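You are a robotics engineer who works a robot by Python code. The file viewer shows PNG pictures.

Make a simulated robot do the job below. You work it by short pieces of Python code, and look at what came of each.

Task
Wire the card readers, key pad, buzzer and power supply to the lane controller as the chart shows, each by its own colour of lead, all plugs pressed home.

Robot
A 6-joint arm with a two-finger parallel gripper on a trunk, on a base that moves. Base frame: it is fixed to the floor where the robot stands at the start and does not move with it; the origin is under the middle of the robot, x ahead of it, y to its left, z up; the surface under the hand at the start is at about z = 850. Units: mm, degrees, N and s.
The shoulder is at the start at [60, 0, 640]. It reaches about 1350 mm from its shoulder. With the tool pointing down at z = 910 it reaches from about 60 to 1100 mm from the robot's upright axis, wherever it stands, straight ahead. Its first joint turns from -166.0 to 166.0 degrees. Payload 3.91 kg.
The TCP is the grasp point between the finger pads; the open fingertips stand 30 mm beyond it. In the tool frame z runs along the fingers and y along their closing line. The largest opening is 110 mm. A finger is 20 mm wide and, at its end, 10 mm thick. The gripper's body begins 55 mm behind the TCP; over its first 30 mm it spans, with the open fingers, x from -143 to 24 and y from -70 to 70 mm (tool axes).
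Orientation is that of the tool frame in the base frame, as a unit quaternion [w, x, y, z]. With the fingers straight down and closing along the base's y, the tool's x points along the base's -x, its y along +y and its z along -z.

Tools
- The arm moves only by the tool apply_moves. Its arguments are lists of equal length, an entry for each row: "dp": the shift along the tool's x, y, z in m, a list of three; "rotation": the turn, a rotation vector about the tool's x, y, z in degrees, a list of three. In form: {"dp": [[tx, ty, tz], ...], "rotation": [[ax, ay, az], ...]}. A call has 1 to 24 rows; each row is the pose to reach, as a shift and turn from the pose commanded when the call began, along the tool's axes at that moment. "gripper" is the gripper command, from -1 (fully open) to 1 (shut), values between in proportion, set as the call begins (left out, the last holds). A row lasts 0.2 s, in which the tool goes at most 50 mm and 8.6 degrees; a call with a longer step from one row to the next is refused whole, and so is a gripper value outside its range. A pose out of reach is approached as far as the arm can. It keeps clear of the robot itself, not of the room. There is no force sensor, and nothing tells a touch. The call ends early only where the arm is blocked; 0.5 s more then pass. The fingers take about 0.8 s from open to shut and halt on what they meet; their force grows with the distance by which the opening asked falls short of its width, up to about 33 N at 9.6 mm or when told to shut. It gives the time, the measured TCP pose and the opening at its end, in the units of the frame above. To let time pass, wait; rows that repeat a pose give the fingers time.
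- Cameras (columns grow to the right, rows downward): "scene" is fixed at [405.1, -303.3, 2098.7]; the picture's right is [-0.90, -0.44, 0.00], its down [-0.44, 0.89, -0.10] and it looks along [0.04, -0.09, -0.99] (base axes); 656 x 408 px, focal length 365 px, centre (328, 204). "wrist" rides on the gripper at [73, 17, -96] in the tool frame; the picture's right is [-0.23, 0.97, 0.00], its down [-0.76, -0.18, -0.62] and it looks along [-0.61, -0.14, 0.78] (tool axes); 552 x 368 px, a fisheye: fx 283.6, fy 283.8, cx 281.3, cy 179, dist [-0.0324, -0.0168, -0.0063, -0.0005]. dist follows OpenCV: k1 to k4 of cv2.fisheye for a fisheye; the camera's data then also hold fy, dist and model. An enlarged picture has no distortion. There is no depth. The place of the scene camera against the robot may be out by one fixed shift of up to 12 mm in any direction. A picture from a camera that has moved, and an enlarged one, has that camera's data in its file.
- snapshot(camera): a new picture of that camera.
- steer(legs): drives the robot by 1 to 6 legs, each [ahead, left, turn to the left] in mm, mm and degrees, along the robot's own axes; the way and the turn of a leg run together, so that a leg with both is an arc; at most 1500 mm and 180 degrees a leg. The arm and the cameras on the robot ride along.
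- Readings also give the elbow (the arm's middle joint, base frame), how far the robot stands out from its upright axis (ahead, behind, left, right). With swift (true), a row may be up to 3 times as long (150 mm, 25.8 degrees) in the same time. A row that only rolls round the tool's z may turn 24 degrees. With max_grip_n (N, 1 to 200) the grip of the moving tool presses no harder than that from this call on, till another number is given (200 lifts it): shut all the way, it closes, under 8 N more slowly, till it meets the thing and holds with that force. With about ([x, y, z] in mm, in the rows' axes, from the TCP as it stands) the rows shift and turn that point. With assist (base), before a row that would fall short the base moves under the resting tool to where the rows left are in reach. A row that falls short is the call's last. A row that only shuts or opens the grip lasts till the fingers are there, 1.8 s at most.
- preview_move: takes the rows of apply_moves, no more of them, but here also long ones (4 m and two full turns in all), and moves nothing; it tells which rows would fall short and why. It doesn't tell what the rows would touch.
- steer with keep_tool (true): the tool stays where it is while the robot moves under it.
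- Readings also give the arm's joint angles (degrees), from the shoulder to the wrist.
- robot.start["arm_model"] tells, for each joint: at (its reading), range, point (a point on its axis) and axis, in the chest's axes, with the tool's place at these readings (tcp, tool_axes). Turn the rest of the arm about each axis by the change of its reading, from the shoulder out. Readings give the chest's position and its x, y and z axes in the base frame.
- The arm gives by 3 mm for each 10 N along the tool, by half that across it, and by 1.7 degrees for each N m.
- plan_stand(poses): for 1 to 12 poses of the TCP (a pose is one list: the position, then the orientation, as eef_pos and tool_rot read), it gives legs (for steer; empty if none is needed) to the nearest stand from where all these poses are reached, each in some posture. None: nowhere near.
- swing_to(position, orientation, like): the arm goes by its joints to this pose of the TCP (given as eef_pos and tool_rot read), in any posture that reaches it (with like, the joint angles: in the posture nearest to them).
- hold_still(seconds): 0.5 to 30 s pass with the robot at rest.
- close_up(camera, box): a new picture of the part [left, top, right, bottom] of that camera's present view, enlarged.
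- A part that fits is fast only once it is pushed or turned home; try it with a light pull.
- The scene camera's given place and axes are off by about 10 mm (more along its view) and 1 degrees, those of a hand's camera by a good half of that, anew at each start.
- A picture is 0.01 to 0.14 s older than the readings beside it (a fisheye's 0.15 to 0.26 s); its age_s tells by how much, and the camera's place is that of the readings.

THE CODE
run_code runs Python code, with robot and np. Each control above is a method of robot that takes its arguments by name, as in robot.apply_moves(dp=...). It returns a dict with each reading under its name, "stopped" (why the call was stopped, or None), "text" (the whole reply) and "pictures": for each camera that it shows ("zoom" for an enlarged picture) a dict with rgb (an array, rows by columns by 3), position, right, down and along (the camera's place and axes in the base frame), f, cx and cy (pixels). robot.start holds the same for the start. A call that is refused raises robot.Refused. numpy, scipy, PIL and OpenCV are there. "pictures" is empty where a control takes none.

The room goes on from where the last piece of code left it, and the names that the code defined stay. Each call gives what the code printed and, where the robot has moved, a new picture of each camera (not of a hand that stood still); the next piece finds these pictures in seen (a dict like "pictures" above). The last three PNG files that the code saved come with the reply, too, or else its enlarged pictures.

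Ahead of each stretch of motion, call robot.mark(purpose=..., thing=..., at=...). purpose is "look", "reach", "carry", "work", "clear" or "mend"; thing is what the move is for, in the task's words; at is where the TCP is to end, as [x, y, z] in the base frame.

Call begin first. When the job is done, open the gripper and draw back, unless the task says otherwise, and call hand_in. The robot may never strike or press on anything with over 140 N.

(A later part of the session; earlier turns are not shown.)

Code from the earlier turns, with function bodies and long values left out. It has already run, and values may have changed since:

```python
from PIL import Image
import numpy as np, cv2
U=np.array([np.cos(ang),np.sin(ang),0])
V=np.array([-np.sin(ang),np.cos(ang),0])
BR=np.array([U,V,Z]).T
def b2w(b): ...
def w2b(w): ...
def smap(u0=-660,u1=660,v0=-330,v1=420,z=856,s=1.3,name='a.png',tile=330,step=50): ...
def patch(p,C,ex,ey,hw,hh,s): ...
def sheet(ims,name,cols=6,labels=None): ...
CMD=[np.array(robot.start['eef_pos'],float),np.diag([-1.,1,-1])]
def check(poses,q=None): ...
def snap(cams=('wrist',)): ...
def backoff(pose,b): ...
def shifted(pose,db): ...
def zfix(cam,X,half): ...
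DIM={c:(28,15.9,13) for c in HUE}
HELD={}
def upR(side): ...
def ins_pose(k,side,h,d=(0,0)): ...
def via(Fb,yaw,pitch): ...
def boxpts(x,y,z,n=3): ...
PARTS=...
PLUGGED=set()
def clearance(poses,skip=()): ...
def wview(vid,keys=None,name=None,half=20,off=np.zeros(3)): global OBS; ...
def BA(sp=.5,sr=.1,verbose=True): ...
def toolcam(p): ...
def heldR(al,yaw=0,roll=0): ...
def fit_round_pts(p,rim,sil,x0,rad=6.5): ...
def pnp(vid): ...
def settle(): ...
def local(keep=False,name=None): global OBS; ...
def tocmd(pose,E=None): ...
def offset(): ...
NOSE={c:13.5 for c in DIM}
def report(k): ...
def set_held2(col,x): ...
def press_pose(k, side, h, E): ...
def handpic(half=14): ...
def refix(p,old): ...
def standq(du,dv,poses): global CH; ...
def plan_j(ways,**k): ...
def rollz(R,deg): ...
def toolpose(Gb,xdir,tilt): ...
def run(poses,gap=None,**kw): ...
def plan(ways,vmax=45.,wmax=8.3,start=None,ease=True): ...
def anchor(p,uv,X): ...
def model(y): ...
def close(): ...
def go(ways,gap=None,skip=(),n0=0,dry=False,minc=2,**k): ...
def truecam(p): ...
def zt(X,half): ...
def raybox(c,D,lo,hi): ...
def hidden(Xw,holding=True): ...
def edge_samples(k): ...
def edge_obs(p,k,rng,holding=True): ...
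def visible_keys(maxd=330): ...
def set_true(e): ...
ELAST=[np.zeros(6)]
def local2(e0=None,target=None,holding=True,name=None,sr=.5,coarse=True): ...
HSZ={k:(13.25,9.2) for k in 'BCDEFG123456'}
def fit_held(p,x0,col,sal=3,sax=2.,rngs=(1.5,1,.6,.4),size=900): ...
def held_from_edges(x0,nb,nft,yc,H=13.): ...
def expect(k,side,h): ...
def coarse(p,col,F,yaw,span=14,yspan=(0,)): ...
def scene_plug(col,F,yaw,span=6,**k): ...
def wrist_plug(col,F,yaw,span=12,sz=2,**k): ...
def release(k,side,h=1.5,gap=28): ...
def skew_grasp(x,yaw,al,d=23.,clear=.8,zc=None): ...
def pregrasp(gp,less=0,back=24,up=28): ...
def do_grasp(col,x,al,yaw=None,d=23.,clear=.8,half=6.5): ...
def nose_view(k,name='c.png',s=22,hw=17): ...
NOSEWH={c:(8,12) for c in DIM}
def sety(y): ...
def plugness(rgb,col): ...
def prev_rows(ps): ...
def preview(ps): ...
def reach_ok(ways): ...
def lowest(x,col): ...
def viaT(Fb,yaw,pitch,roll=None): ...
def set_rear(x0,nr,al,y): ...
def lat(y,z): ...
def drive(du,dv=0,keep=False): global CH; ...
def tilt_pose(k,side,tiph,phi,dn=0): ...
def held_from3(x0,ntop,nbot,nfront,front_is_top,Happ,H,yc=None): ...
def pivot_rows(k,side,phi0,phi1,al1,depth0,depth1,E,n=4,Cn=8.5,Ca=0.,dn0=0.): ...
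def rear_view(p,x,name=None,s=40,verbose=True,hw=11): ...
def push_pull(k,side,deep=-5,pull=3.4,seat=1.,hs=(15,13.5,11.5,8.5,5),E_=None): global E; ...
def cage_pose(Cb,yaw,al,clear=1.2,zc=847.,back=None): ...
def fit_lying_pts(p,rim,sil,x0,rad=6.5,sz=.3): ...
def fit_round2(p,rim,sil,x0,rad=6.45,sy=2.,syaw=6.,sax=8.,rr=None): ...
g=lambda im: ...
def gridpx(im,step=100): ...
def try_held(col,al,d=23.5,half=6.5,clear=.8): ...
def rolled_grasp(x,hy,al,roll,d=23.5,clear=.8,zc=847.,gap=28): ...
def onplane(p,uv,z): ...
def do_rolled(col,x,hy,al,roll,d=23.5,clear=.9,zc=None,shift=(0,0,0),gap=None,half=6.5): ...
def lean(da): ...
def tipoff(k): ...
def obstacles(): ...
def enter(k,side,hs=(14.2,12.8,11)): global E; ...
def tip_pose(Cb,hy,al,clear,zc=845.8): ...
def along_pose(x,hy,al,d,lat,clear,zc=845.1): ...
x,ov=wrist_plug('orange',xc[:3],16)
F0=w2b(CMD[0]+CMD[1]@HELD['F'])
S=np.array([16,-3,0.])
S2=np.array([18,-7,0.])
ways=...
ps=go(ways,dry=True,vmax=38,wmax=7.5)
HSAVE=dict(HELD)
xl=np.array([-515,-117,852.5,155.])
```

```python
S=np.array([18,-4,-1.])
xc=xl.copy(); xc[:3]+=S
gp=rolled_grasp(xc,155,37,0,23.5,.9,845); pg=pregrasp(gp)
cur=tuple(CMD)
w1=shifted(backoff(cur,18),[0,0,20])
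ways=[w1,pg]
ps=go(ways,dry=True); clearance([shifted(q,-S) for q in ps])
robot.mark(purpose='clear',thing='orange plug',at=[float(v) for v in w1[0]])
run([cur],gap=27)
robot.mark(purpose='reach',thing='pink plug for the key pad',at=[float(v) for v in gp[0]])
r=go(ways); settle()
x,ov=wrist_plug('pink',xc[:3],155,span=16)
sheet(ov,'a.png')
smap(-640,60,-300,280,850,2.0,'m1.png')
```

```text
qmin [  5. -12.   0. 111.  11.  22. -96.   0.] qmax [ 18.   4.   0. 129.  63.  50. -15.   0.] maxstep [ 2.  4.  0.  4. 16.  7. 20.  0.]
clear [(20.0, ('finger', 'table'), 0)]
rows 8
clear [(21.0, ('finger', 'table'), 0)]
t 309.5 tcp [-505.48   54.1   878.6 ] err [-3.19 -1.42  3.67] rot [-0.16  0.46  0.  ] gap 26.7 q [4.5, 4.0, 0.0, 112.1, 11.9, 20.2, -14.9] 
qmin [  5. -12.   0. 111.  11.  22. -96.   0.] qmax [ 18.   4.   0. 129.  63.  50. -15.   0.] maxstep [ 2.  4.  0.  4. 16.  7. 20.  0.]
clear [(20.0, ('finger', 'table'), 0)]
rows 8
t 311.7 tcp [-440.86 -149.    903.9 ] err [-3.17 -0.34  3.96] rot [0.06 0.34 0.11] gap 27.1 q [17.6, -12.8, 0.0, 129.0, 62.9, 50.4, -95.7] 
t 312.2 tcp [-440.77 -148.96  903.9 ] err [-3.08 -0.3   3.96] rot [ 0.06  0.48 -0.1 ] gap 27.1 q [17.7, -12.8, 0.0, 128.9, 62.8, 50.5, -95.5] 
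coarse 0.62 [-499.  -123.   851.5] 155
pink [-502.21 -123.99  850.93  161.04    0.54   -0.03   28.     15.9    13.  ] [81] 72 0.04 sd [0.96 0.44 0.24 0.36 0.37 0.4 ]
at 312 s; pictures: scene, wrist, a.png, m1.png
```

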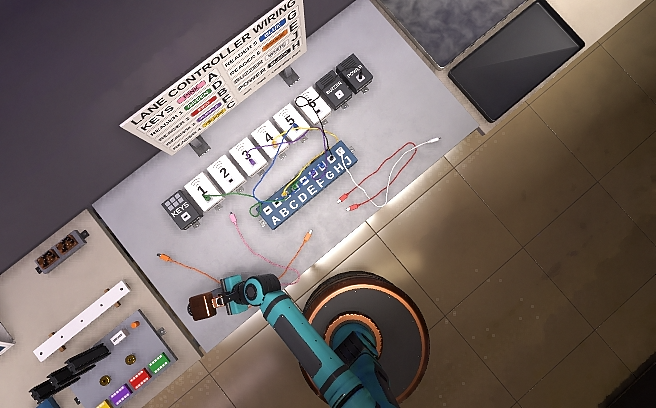

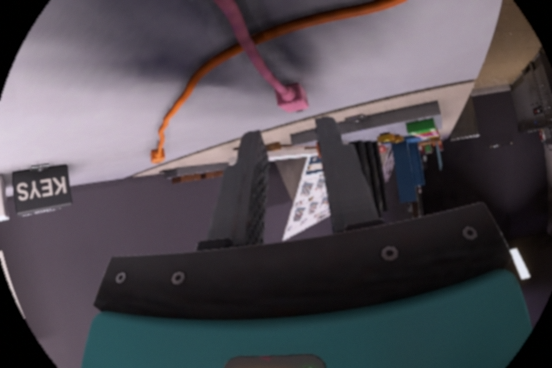

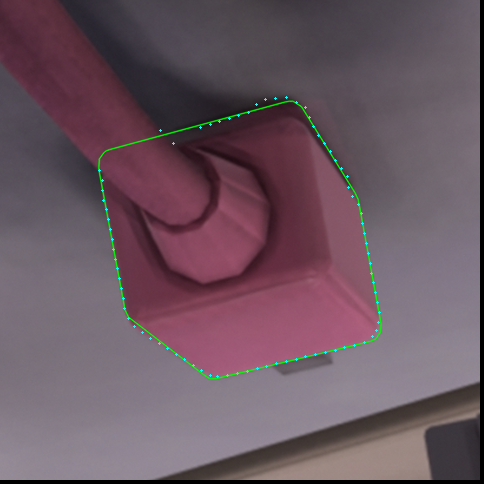

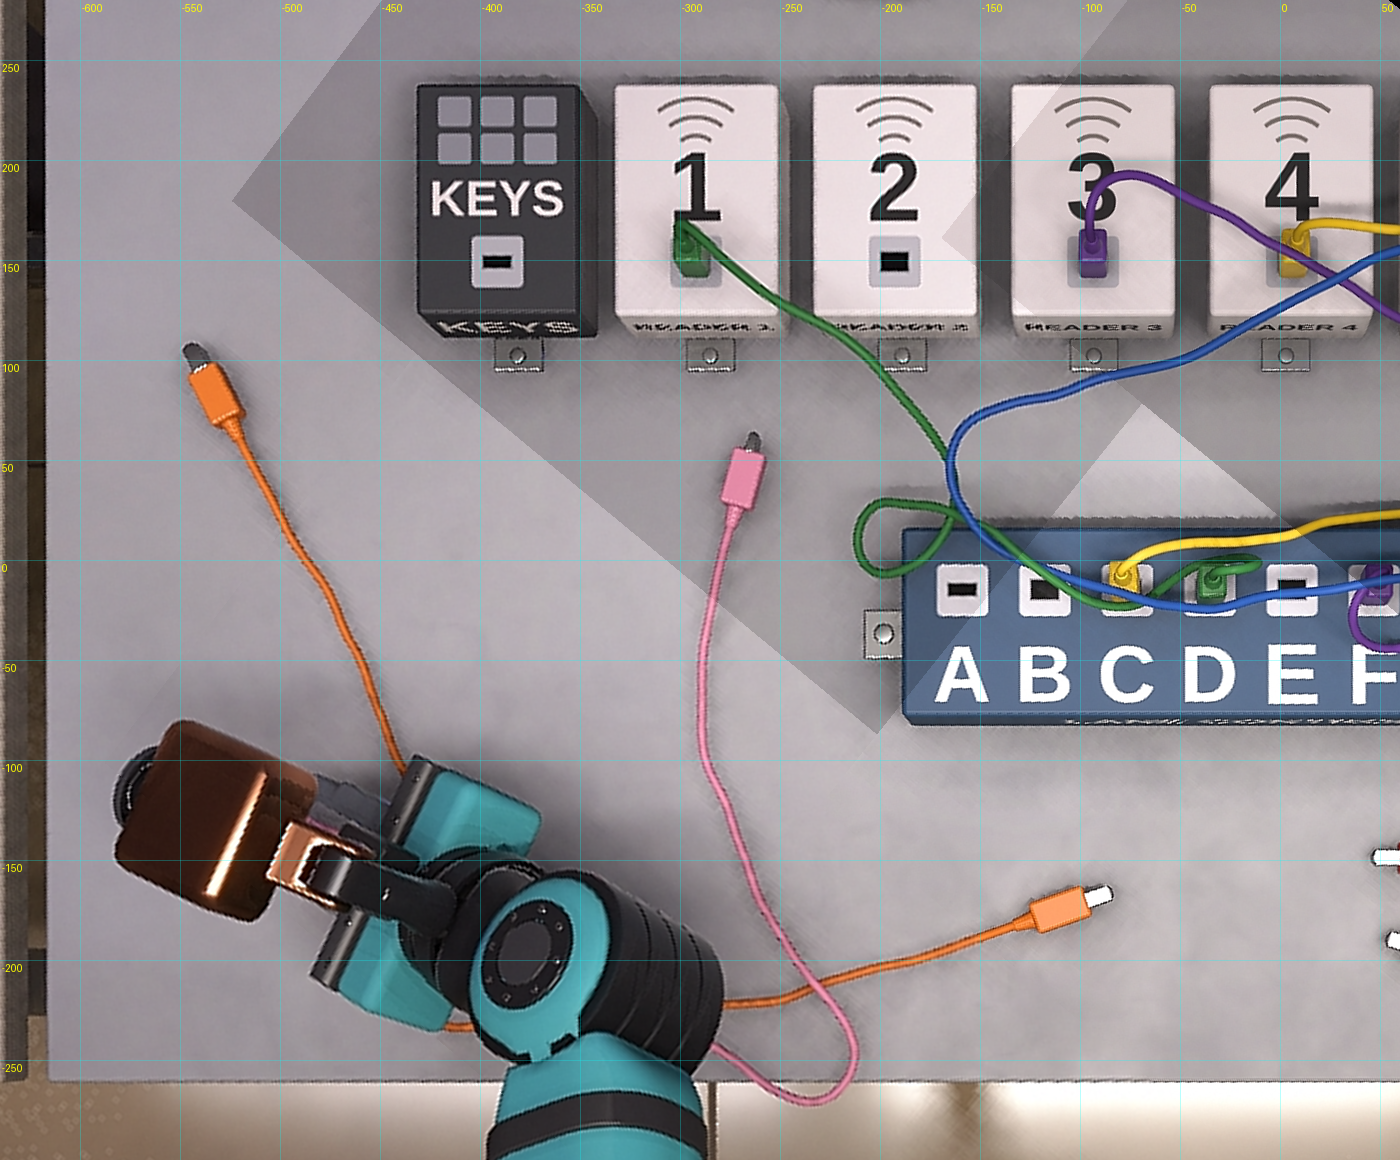

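```python
r=do_rolled('pink',x,161,37,0,d=23.5,zc=844.6,shift=[-18,4,1.4])
x0=HELD['x'].copy(); hp=handpic(); rear_view(hp,x0,'b.png');
```

```text
clear [(1.3, ('finger', 'table'), 3), (12.5, ('cam', 'table'), 3)]
t 313.4 tcp [-466.41 -139.6   875.9 ] err [-3.39 -2.13  4.36] rot [-0.11  0.26  0.09] gap 27.1 q [15.5, -8.7, 0.0, 128.6, 64.8, 51.8, -101.7] 
t 314.0 tcp [-465.95 -139.4   875.9 ] err [-2.93 -1.92  4.36] rot [-0.18  0.26 -0.04] gap 14.8 q [15.6, -8.7, 0.0, 128.6, 64.8, 52.0, -101.8] 
t 314.5 tcp [-465.44 -138.84  877.2 ] err [-2.41 -1.36  5.66] rot [-0.18  0.26 -0.04] gap 14.8 q [15.6, -8.7, 0.0, 128.6, 64.8, 52.0, -101.8] 
F [-9.09 -0.4  45.04]
n edges at y -5.5 -3 : 9.26(2) 9.01(16) 7.99(4) 6.26(2) 6.06(3) -10.24(2)
n edges at y 3 5.2 : 9.04(3) 8.81(14) 8.31(3) 6.44(3) -5.74(5) -6.46(4)
y edges at n -5 -3 : 8.16(4) 8.59(5)
y edges at n 2 5 : -8.91(2) -7.76(7) -7.59(4) -7.49(4) 6.61(3) 7.14(3) 7.44(3)
at 315 s; pictures: scene, wrist, b.png
```

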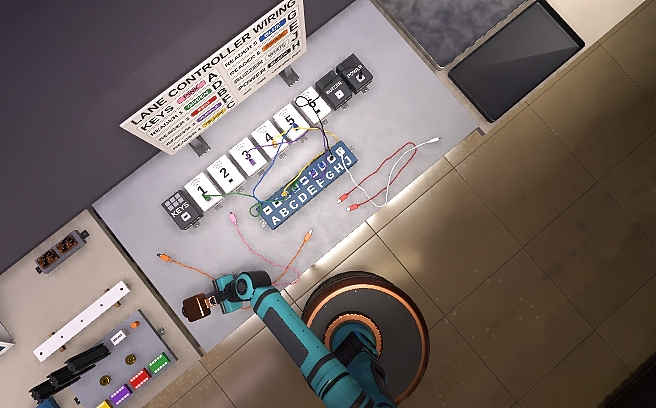

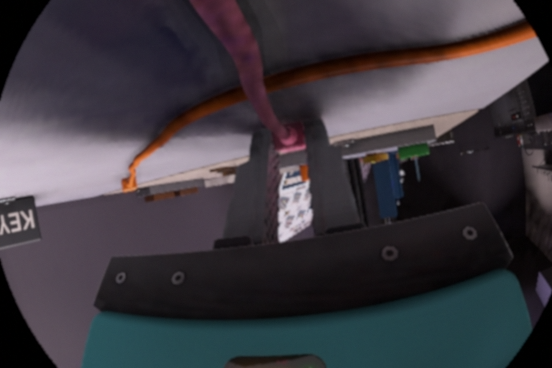

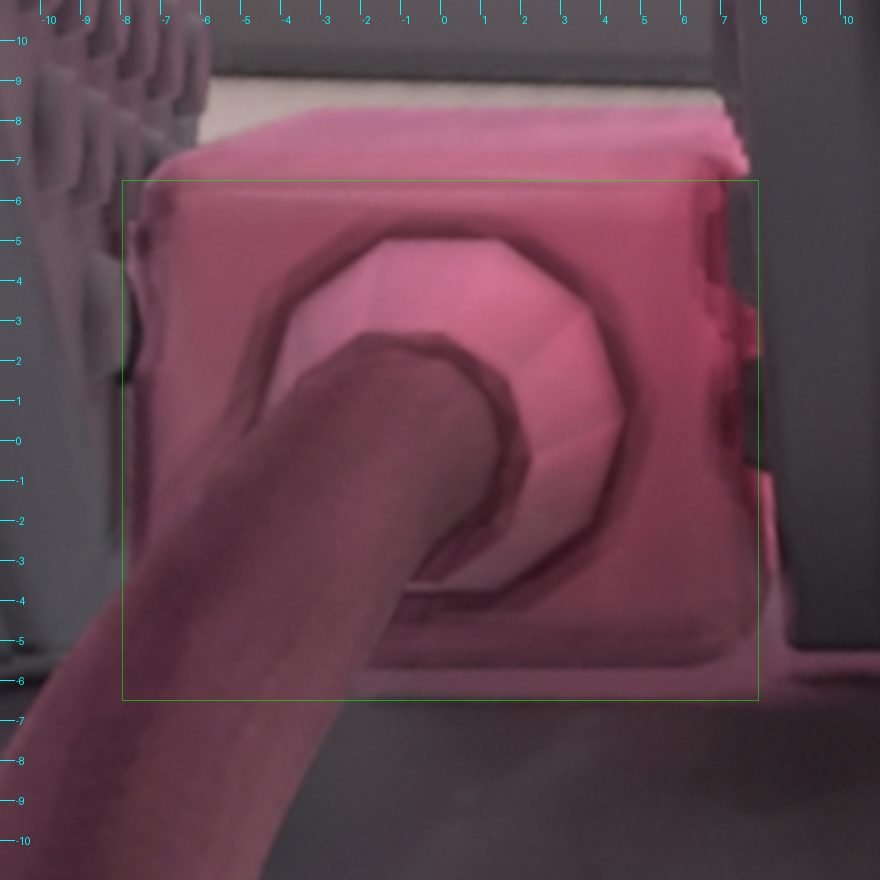

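```python
held_from_edges(x0,-5.72,8.31,0.05)
F0=w2b(CMD[0]+CMD[1]@HELD['F'])
S=np.array([16.5,-7.5,-1.]); Eg=(BR@-S,np.eye(3))
ways=[via(F0+[8,2,30],160,4),via(np.array([-470,-50,950])+S,160,30),via(np.array([-415,70,965])+S,170,65),via(np.array([-384,133,938])+S,180,88),tocmd(ins_pose('K',180,22),Eg)]
ps=go(ways,dry=True,vmax=34,wmax=7.5); clearance([shifted(q,-S) for q in ps])
Q=check(ps); print(Q[-1])
```

```text
rear n 0.78 front n -0.2 alpha 34.81 F [-8.9  -0.35 45.18]
qmin [  6. -10.   0.  75. -33.  52. -99.   0.] qmax [ 16.  22.   0. 127.  63.  94. -63.   0.] maxstep [ 1.  4.  0.  6. 11.  5. 10.  0.]
clear [(16.1, ('finger', 'table'), 0)]
rows 15
clear [(17.1, ('finger', 'table'), 0)]
qmin [  6. -10.   0.  75. -33.  52. -99.   0.] qmax [ 16.  22.   0. 127.  63.  94. -63.   0.] maxstep [ 1.  4.  0.  6. 11.  5. 10.  0.]
[  5.65  22.4    0.    77.7  -32.81  91.92 -69.17   0.  ]
at 315 s; pictures: scene, wrist
```

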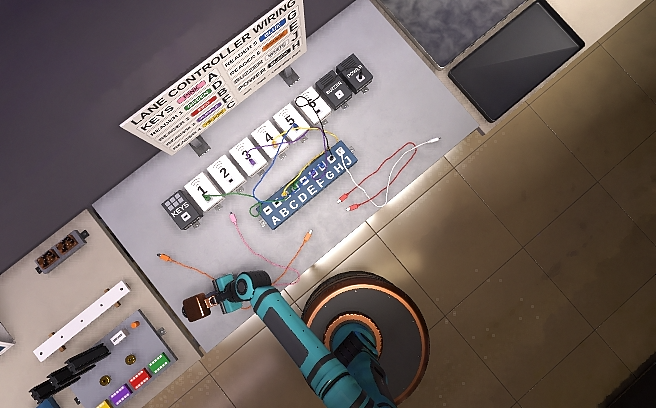

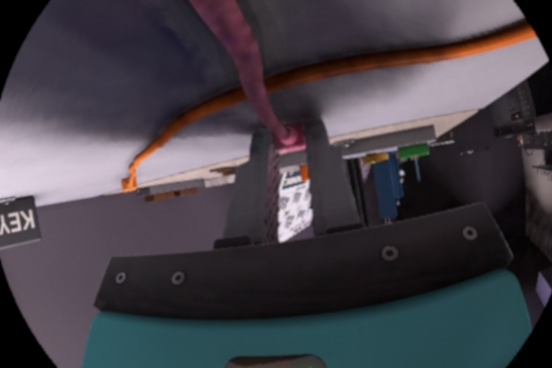

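```python
robot.mark(purpose='carry',thing='pink plug to the key pad socket',at=[float(v) for v in ways[-1][0]])
r=go(ways,vmax=32,wmax=7.5); settle()
e=local2(np.r_[Eg[0],0,0,0],target='K',name='a.png'); report('K')
x0=HELD['x'].copy(); hp=handpic(); rear_view(hp,x0,'b.png')
smap(-640,60,-300,280,850,2.0,'m1.png')
```

```text
qmin [  6. -10.   0.  75. -33.  52. -99.   0.] qmax [ 16.  22.   0. 127.  63.  94. -63.   0.] maxstep [ 1.  4.  0.  6. 10.  5. 10.  0.]
clear [(15.4, ('finger', 'table'), 0)]
rows 15
t 318.1 tcp [-385.78  126.94  954.7 ] err [-1.53 -3.19  3.22] rot [-0.24  0.17 -0.13] gap 14.8 q [5.4, 21.5, 0.0, 78.1, -32.6, 92.1, -69.3] 
t 318.7 tcp [-385.91  126.99  954.5 ] err [-1.66 -3.14  3.02] rot [-0.15  0.37 -0.  ] gap 14.8 q [5.4, 21.5, 0.0, 78.1, -32.5, 92.1, -69.3] 
true-cmd [-17.13   8.95   1.02] rot [ 0.11  0.15 -0.1 ] holes [] edges {'K': (4, 0.0), '1': (22, 0.02)} sd [0.68 0.41 0.75]
F-sock [-0.69  1.49 22.01] tip-sock [-0.72  1.51  8.51] tilt [-0.15  0.11] n 179.9
n edges at y -5.5 -3 : 6.26(3) 5.94(3) -6.59(17)
n edges at y 3 5.2 : 8.49(4) 7.91(12) 7.66(10) 5.61(3) -5.11(11)
y edges at n -5 -3 : -8.04(10) -7.79(7) -7.56(7) 6.29(2) 6.59(2) 7.64(2) 8.19(8) 8.69(5)
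y edges at n 2 5 : -10.01(3) -8.16(3) -7.94(4) -7.31(6) 6.14(3) 6.51(5) 7.16(2) 7.79(4) 7.96(6)
at 319 s; pictures: scene, wrist, a.png, b.png, m1.png
```

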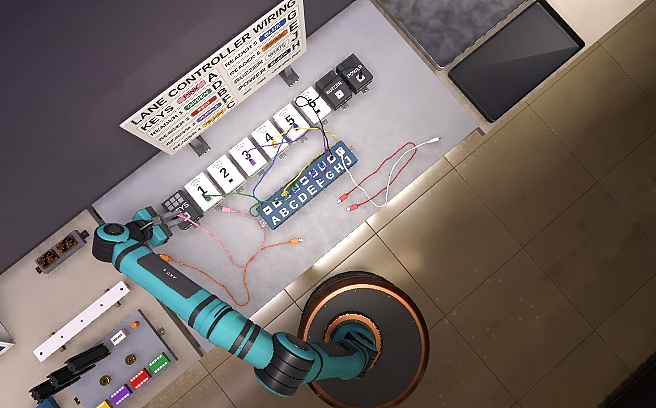

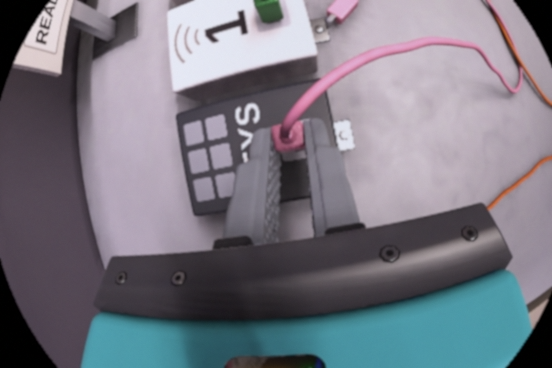

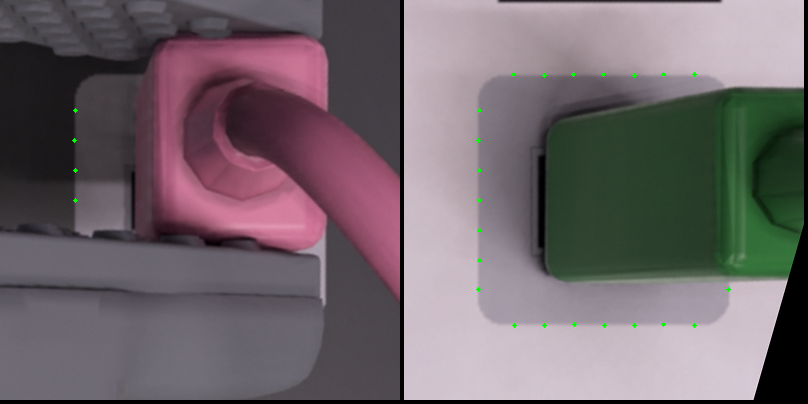

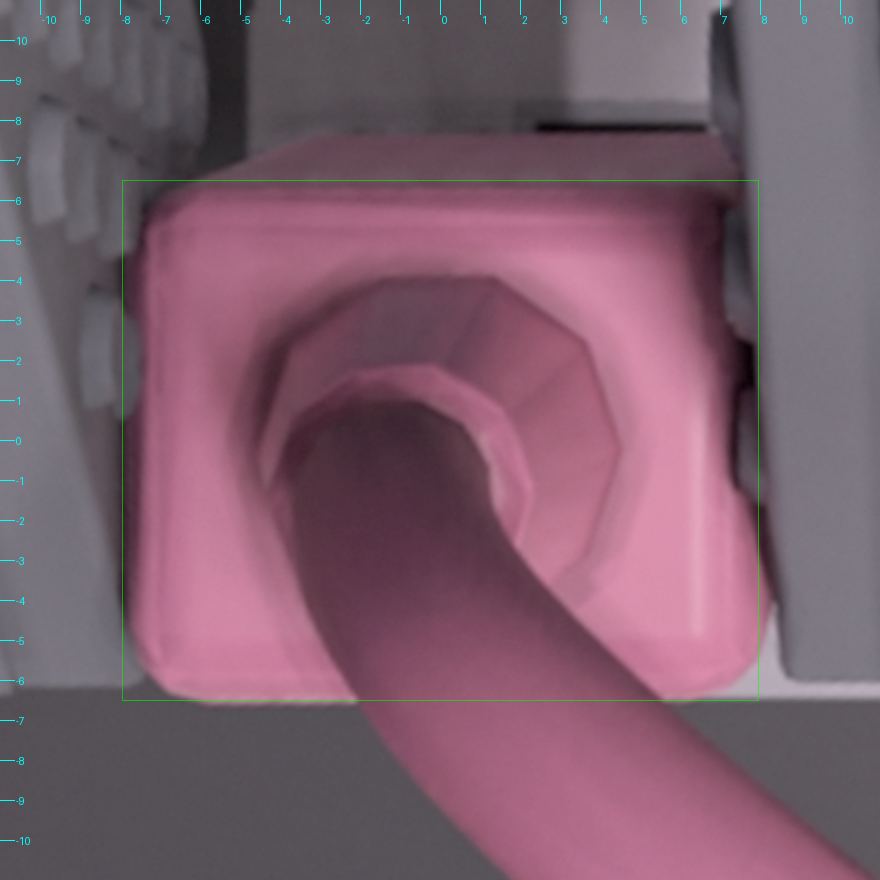

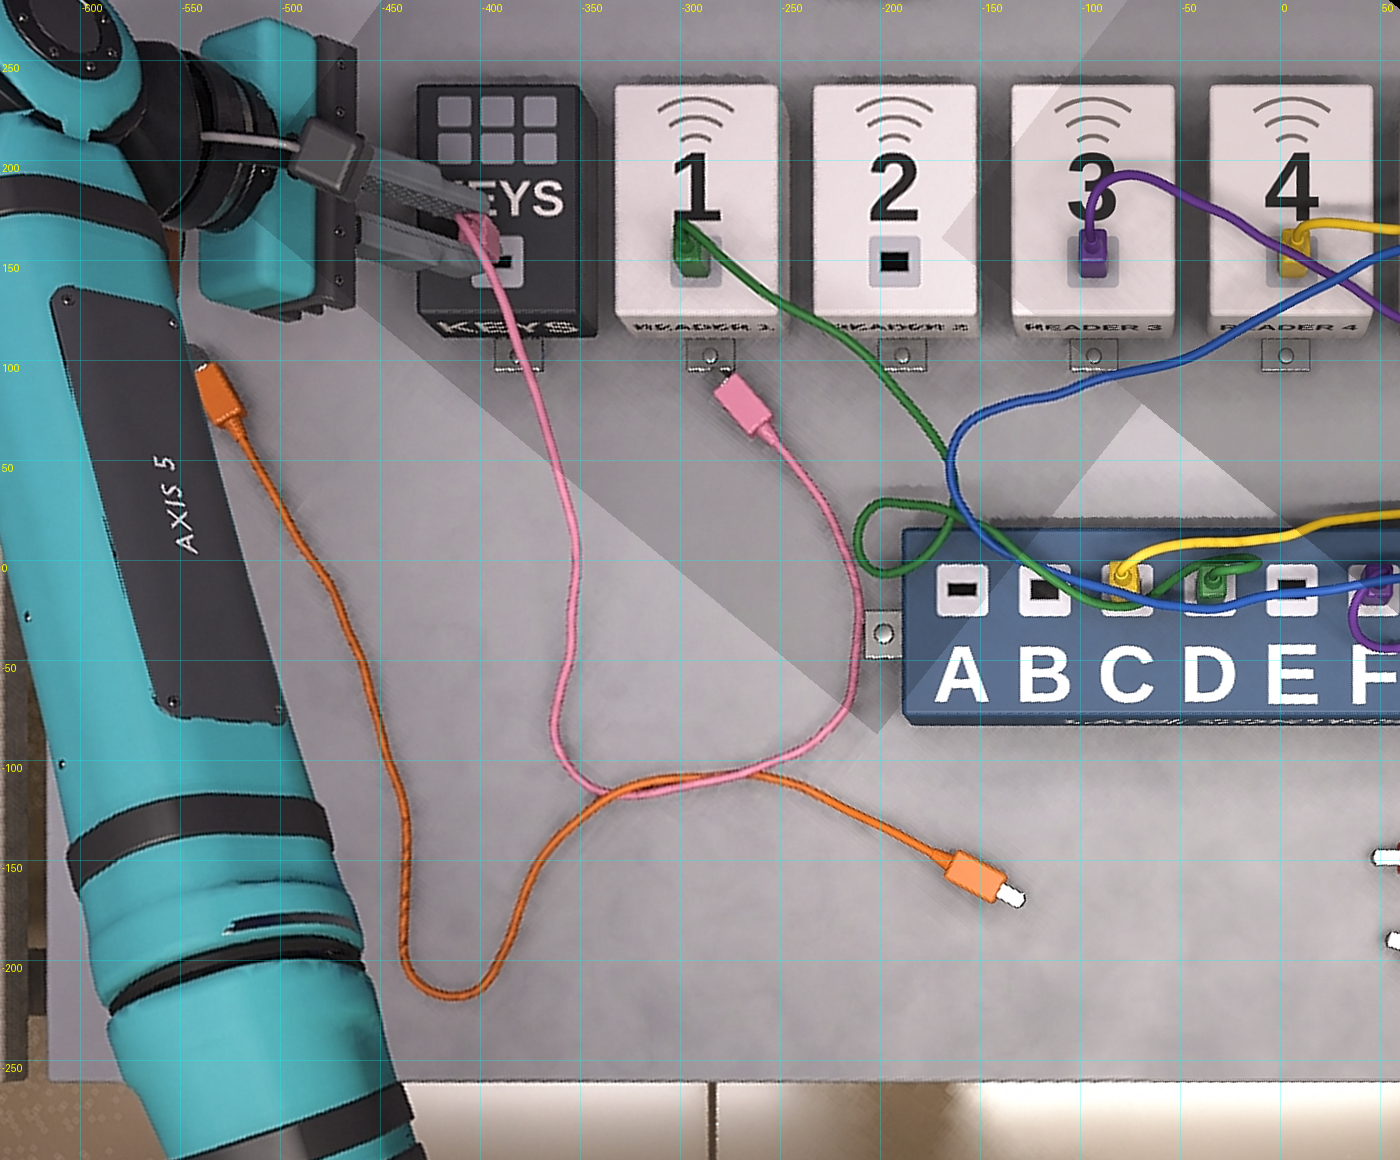

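```python
held_from_edges(x0,-6.59,7.66,0.05); set_true(ELAST[0]); report('K')
E=offset()
robot.mark(purpose='work',thing='pink plug into the key pad socket',at=[float(v) for v in tocmd(ins_pose('K',180,0),E)[0]])
run([tocmd(ins_pose('K',180,h),E) for h in (19,16)]); settle(); local2(target='K',name='a.png'); report('K'); nose_view('K')
```

```text
rear n -0.09 front n 0.16 alpha 35.37 F [-9.04 -0.3  45.09]
F-sock [-0.86  1.44 22.01] tip-sock [-1.03  1.46  8.51] tilt [-0.72  0.11] n 179.9
t 319.5 tcp [-385.88  127.66  949.1 ] err [-1.97 -1.08  3.86] rot [-0.4   0.59  0.01] gap 14.8 q [5.4, 21.7, 0.0, 78.6, -32.7, 92.0, -69.1] 
t 320.0 tcp [-385.44  127.42  948.  ] err [-1.53 -1.32  2.76] rot [-0.4   0.59  0.01] gap 14.8 q [5.4, 21.7, 0.0, 78.6, -32.7, 91.9, -69.1] 
true-cmd [-17.54   9.36   0.84] rot [ 0.09  0.28 -0.15] holes [] edges {'K': (4, 0.0), '1': (22, 0.01)} sd [0.66 0.4  0.84]
F-sock [-0.46  0.4  15.81] tip-sock [-0.49  0.39  2.31] tilt [-0.12 -0.02] n 179.9
at 320 s; pictures: scene, wrist, a.png, c.png
```

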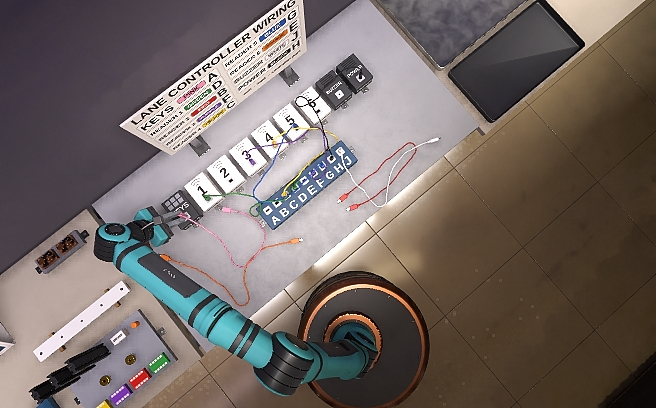

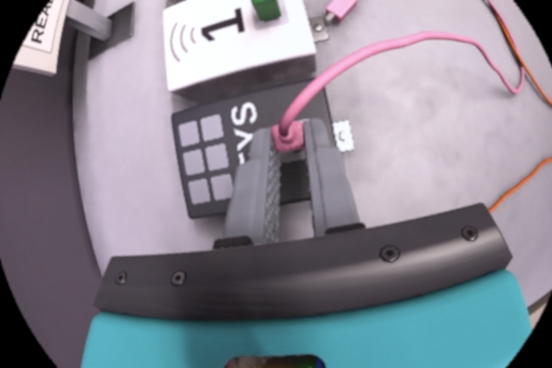

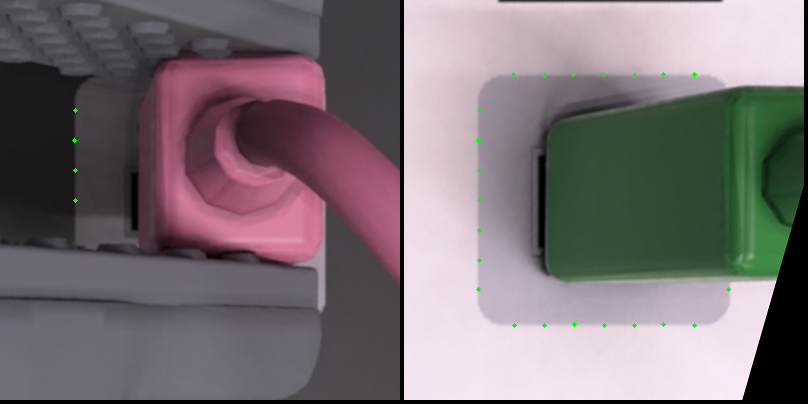

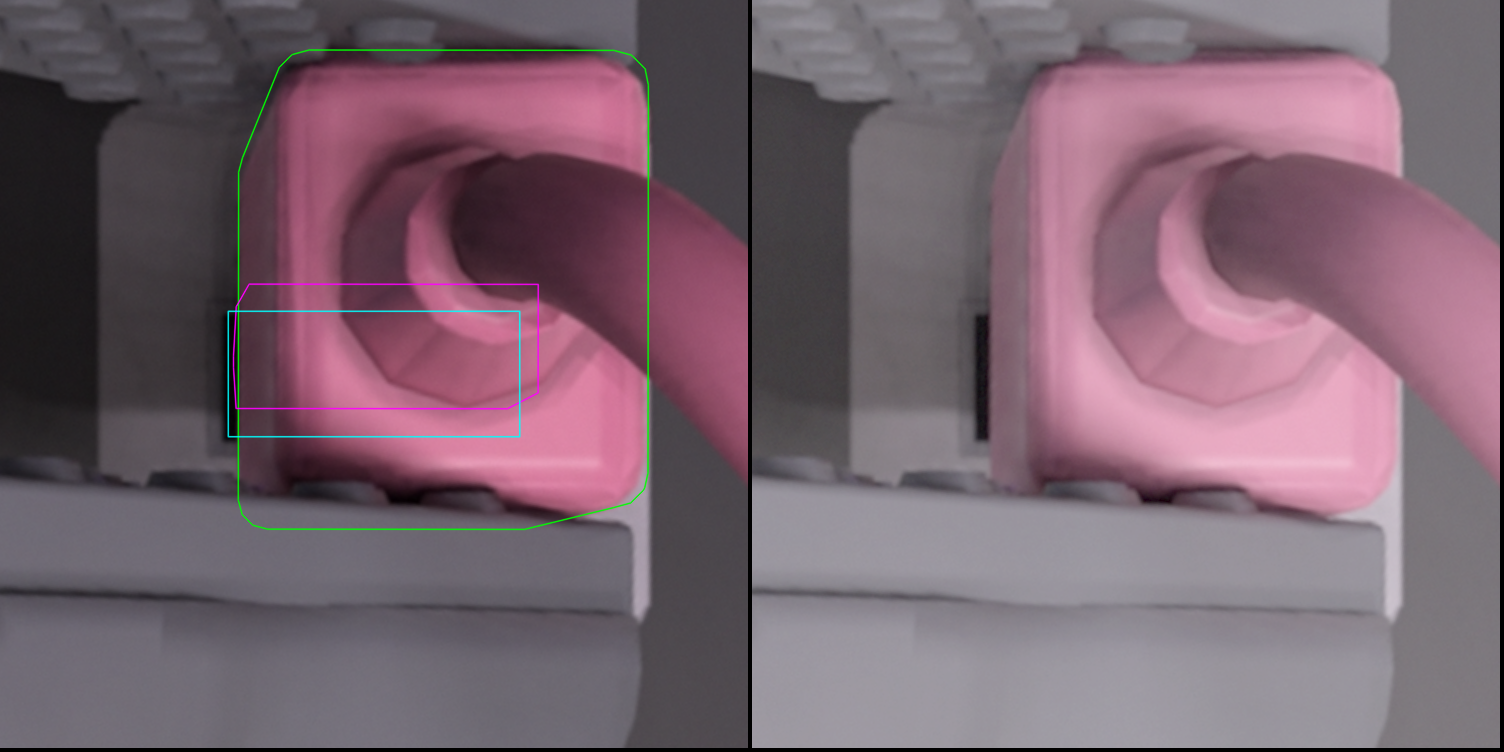

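```python
dz=enter('K',180); nose_view('K')
```

```text
t 321.0 tcp [-385.44  127.42  943.1 ] err [-1.9  -0.89  2.71] rot [-0.24  0.46 -0.18] gap 14.8 q [5.3, 21.6, 0.0, 79.2, -33.1, 91.5, -68.6] 
t 321.5 tcp [-385.44  127.42  942.9 ] err [-1.9  -0.89  2.51] rot [-0.15  0.4  -0.16] gap 14.8 q [5.3, 21.7, 0.0, 79.2, -33.1, 91.5, -68.6] 
true-cmd [-17.08   9.12   0.85] rot [ 0.15  0.17 -0.23] holes [] edges {'K': (3, 0.0), '1': (22, 0.03)} sd [0.67 0.34 0.75]
F-sock [ 0.5  -0.23 11.01] tip-sock [ 0.53 -0.21 -2.49] tilt [0.11 0.06] n 179.9
held back by -0.24
at 321 s; pictures: scene, wrist, c.png
```

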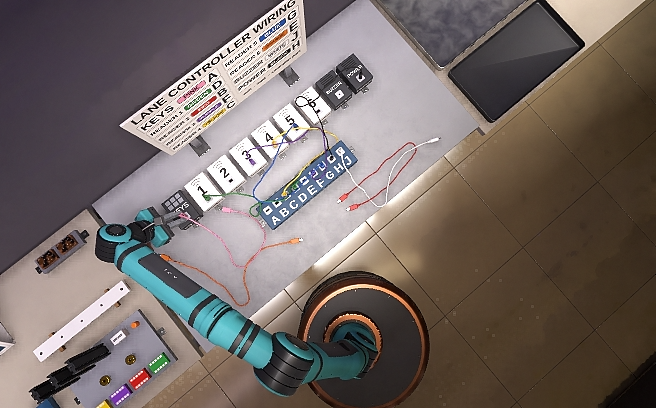

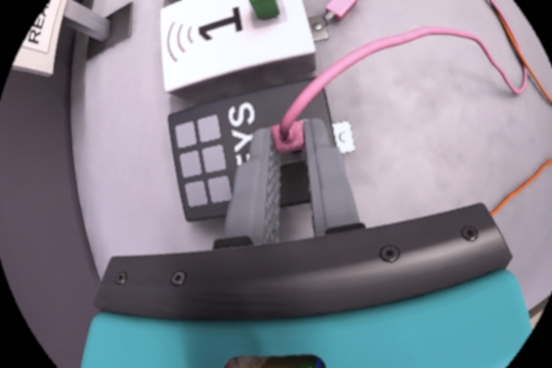

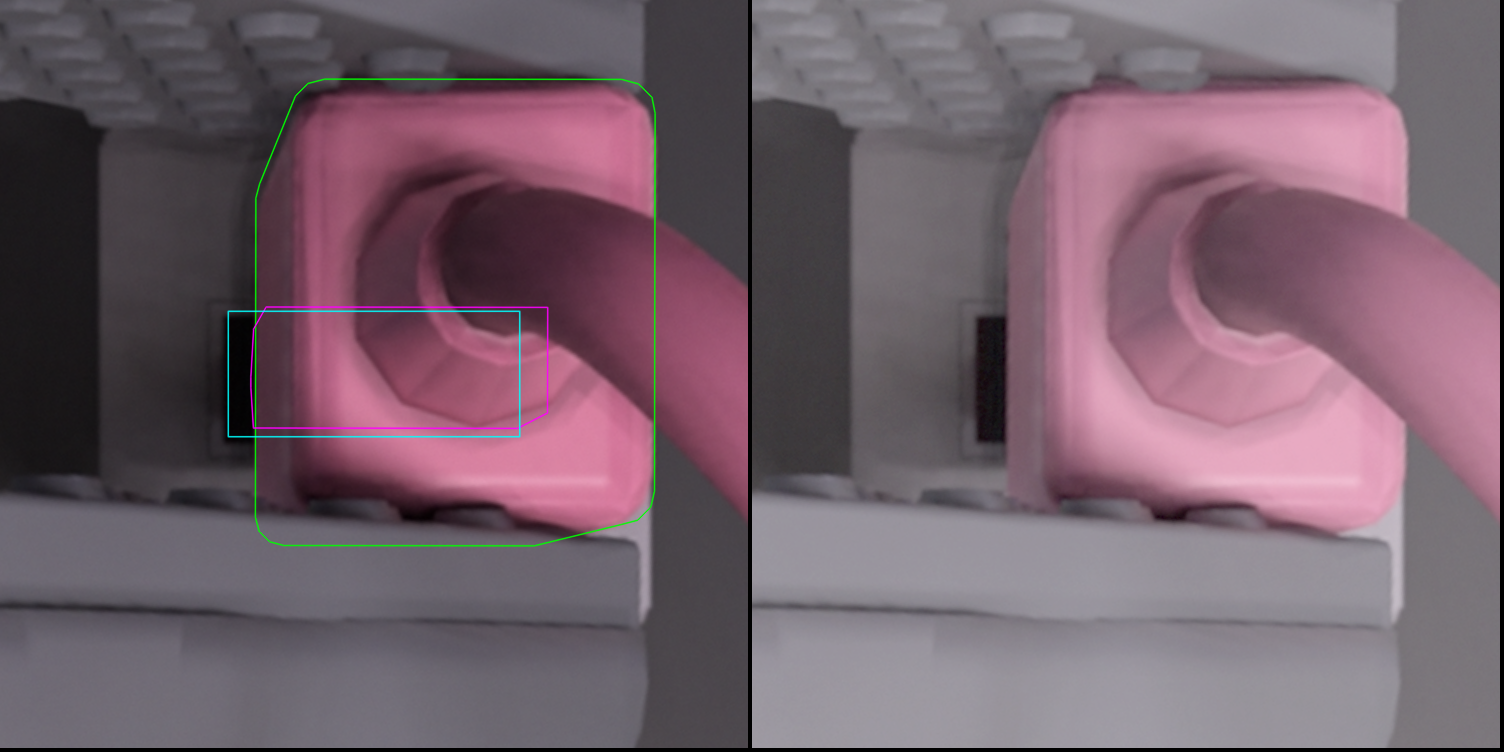

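```python
h=push_pull('K',180,deep=-5,pull=3.7,hs=(8.5,5)); nose_view('K'); hp=handpic(); rear_view(hp,HELD['x'],'b.png');
```

```text
t 323.4 tcp [-386.74  126.4   936.1 ] err [-2.78 -2.16  2.99] rot [-0.16  0.39 -0.33] gap 14.8 q [5.3, 21.8, 0.0, 79.9, -33.0, 90.9, -68.1] 
t 323.9 tcp [-386.61  126.35  936.2 ] err [-2.65 -2.21  3.09] rot [-0.1   0.48 -0.31] gap 14.8 q [5.3, 21.7, 0.0, 80.0, -32.9, 90.8, -68.1] 
true-cmd [-17.53   8.83  -0.78] rot [ 0.08 -0.01 -0.29] holes [] edges {'K': (4, 0.01), '1': (21, 0.02)} sd [0.61 0.31 0.81]
F-sock [-0.38 -0.31  2.08] tip-sock [ -0.33  -0.33 -11.42] tilt [ 0.18 -0.07] n 179.9
seat height 2.08, pull stretch 1.62 mm
n edges at y -5.5 -3 : 7.34(4) 6.36(4) 6.01(4) -6.44(4) -8.16(17)
n edges at y 3 5.2 : 7.94(3) 7.74(8) 5.76(4) 4.79(2) -6.41(4) -6.66(10)
y edges at n -5 -3 : -8.09(8) -7.81(7) -7.54(6) 6.24(3) 6.54(3) 8.14(8) 8.61(5)
y edges at n 2 5 : -10.01(4) -8.21(2) -7.96(3) -7.36(6) 6.09(4) 6.49(4) 7.11(2) 7.76(4) 7.94(6)
at 324 s; pictures: scene, wrist, c.png, b.png
```

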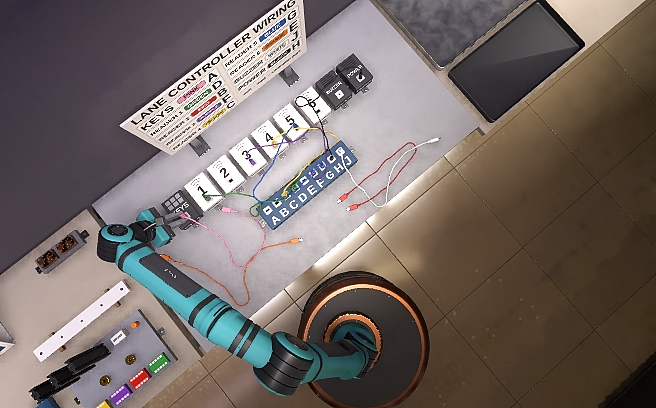

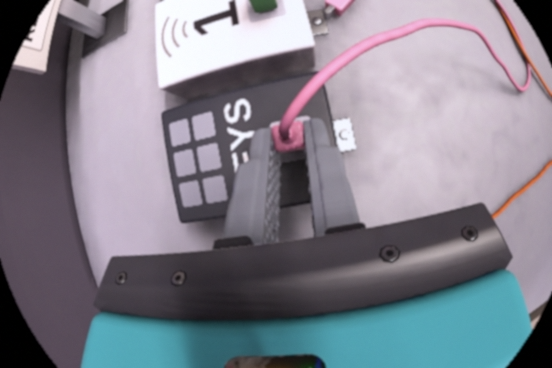

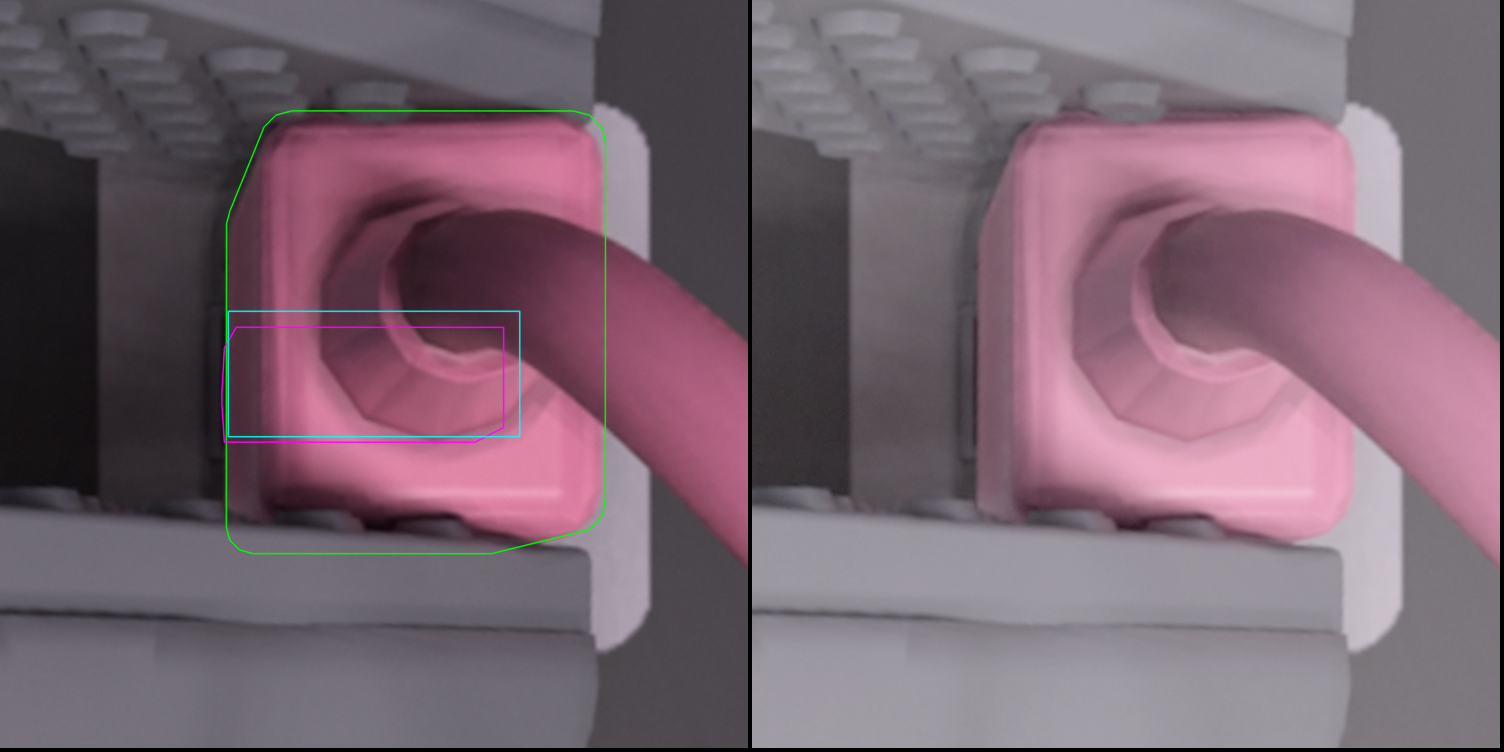

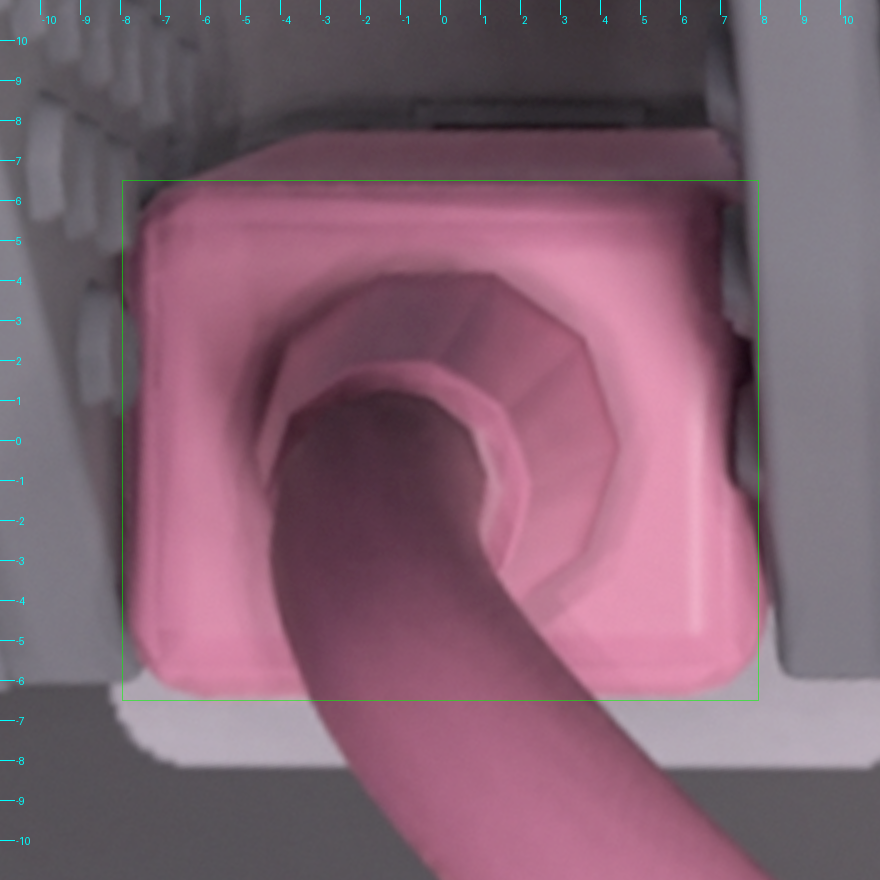

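```python
PLUGGED.add('K')
xp,ov1=scene_plug('pink',(-276,87),130); xl,ov2=scene_plug('orange',(-141,-165),-30); xu,ov3=scene_plug('orange',(-539,96),118)
p=zfix('scene',b2w([-250,50,860]),110); Image.fromarray(patch(p,b2w([-250,50,852]),U,V,90,90,6)).save('a.png')
sheet(ov1+ov2+ov3,'b.png',3)
print([o for o in obstacles()])
```

```text
coarse 0.81 [-278.    87.   852.5] 135
pink [-276.62   87.46  852.5   130.62   -0.02   -1.45   28.     15.9    13.  ] [81] 73 0.11 sd [0.09 0.09 0.05 0.35 0.49 0.39]
coarse 0.77 [-139.  -165.   852.5] -30
orange [-140.3  -164.76  852.5   -28.48    0.29    0.24   28.     15.9    13.  ] [81] 69 0.04 sd [0.11 0.08 0.05 0.27 0.5  0.31]
coarse 0.65 [-537.    94.   852.5] 123
orange [-537.14   94.02  852.5   119.38    0.02    0.     28.     15.9    13.  ] [51] 41 0.08 sd [0.11 0.12 0.05 0.42 0.5  0.49]
[('table', (-640, 640), (-255, 400), (700, 845.6)), ('ctrl', (-186, 196), (-76, 13), (800, 889.2)), ('chart', (-330, 350), (335, 420), (800, 1300)), ('devK', (np.float64(-421.25912654686687), np.float64(-343.25912654686687)), (112, 226), (800, 889.4)), ('dev1', (np.float64(-324.88522122873536), np.float64(-246.88522122873536)), (112, 226), (800, 889.4)), ('dev2', (np.float64(-228.51131591060377), np.float64(-150.51131591060377)), (112, 226), (800, 889.4)), ('dev3', (np.float64(-132.13741059247224), np.float64(-54.13741059247222)), (112, 226), (800, 889.4)), ('dev4', (np.float64(-35.76350527434067), np.float64(42.23649472565933)), (112, 226), (800, 889.4)), ('dev5', (np.float64(60.61040004379089), np.float64(138.6104000437909)), (112, 226), (800, 889.4)), ('dev6', (np.float64(156.98430536192248), np.float64(234.98430536192248)), (112, 226), (800, 889.4)), ('devZ', (np.float64(253.35821068005396), np.float64(331.35821068005396)), (112, 226), (800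, 889.4)), ('devP', (np.float64(349.73211599818546), np.float64(427.73211599818546)), (112, 226), (800, 889.4)), ('plug3', (np.float64(-100.13741059247222), np.float64(-86.13741059247222)), (np.float64(130.12839897183005), np.float64(146.12839897183005)), (880, 930)), ('plugD', (np.float64(-43.73307052425099), np.float64(-29.73307052425099)), (np.float64(-28.810923894700608), np.float64(-12.810923894700608)), (880, 930)), ('plug5', (np.float64(92.61040004379089), np.float64(106.61040004379089)), (np.float64(130.2295713417459), np.float64(146.2295713417459)), (880, 930)), ('plug4', (np.float64(-3.763505274340673), np.float64(10.236494725659327)), (np.float64(130.17898515678797), np.float64(146.17898515678797)), (880, 930)), ('plugH', (np.float64(116.26691887247198), np.float64(130.266918872472)), (np.float64(-28.752674014392152), np.float64(-12.752674014392152)), (880, 930)), ('plugP', (np.float64(381.73211599818546), np.float64(395.73211599818546)), (np.float64(130.38132989661966), np.float64(146.38132989661966)), (880, 930)), ('plug1', (np.float64(-292.88522122873536), np.float64(-278.88522122873536)), (np.float64(130.02722660191418), np.float64(146.02722660191418)), (880, 930)), ('plugG', (np.float64(76.2669215232912), np.float64(90.2669215232912)), (np.float64(-28.767236484469233), np.float64(-12.767236484469233)), (880, 930)), ('plugK', (np.float64(-389.25912654686687), np.float64(-375.25912654686687)), (np.float64(129.97664041695626), np.float64(145.97664041695626)), (880, 930)), ('plugC', (np.float64(-83.7330678734317), np.float64(-69.7330678734317)), (np.float64(-28.825486364777717), np.float64(-12.825486364777717)), (880, 930)), ('plugF', (np.float64(36.26692417411046), np.float64(50.26692417411046)), (np.float64(-28.781798954546367), np.float64(-12.781798954546367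)), (880, 930)), ('plugJ', (np.float64(156.26691622165262), np.float64(170.26691622165262)), (np.float64(-28.738111544315064), np.float64(-12.738111544315064)), (880, 930))]
at 324 s; pictures: a.png, b.png
```

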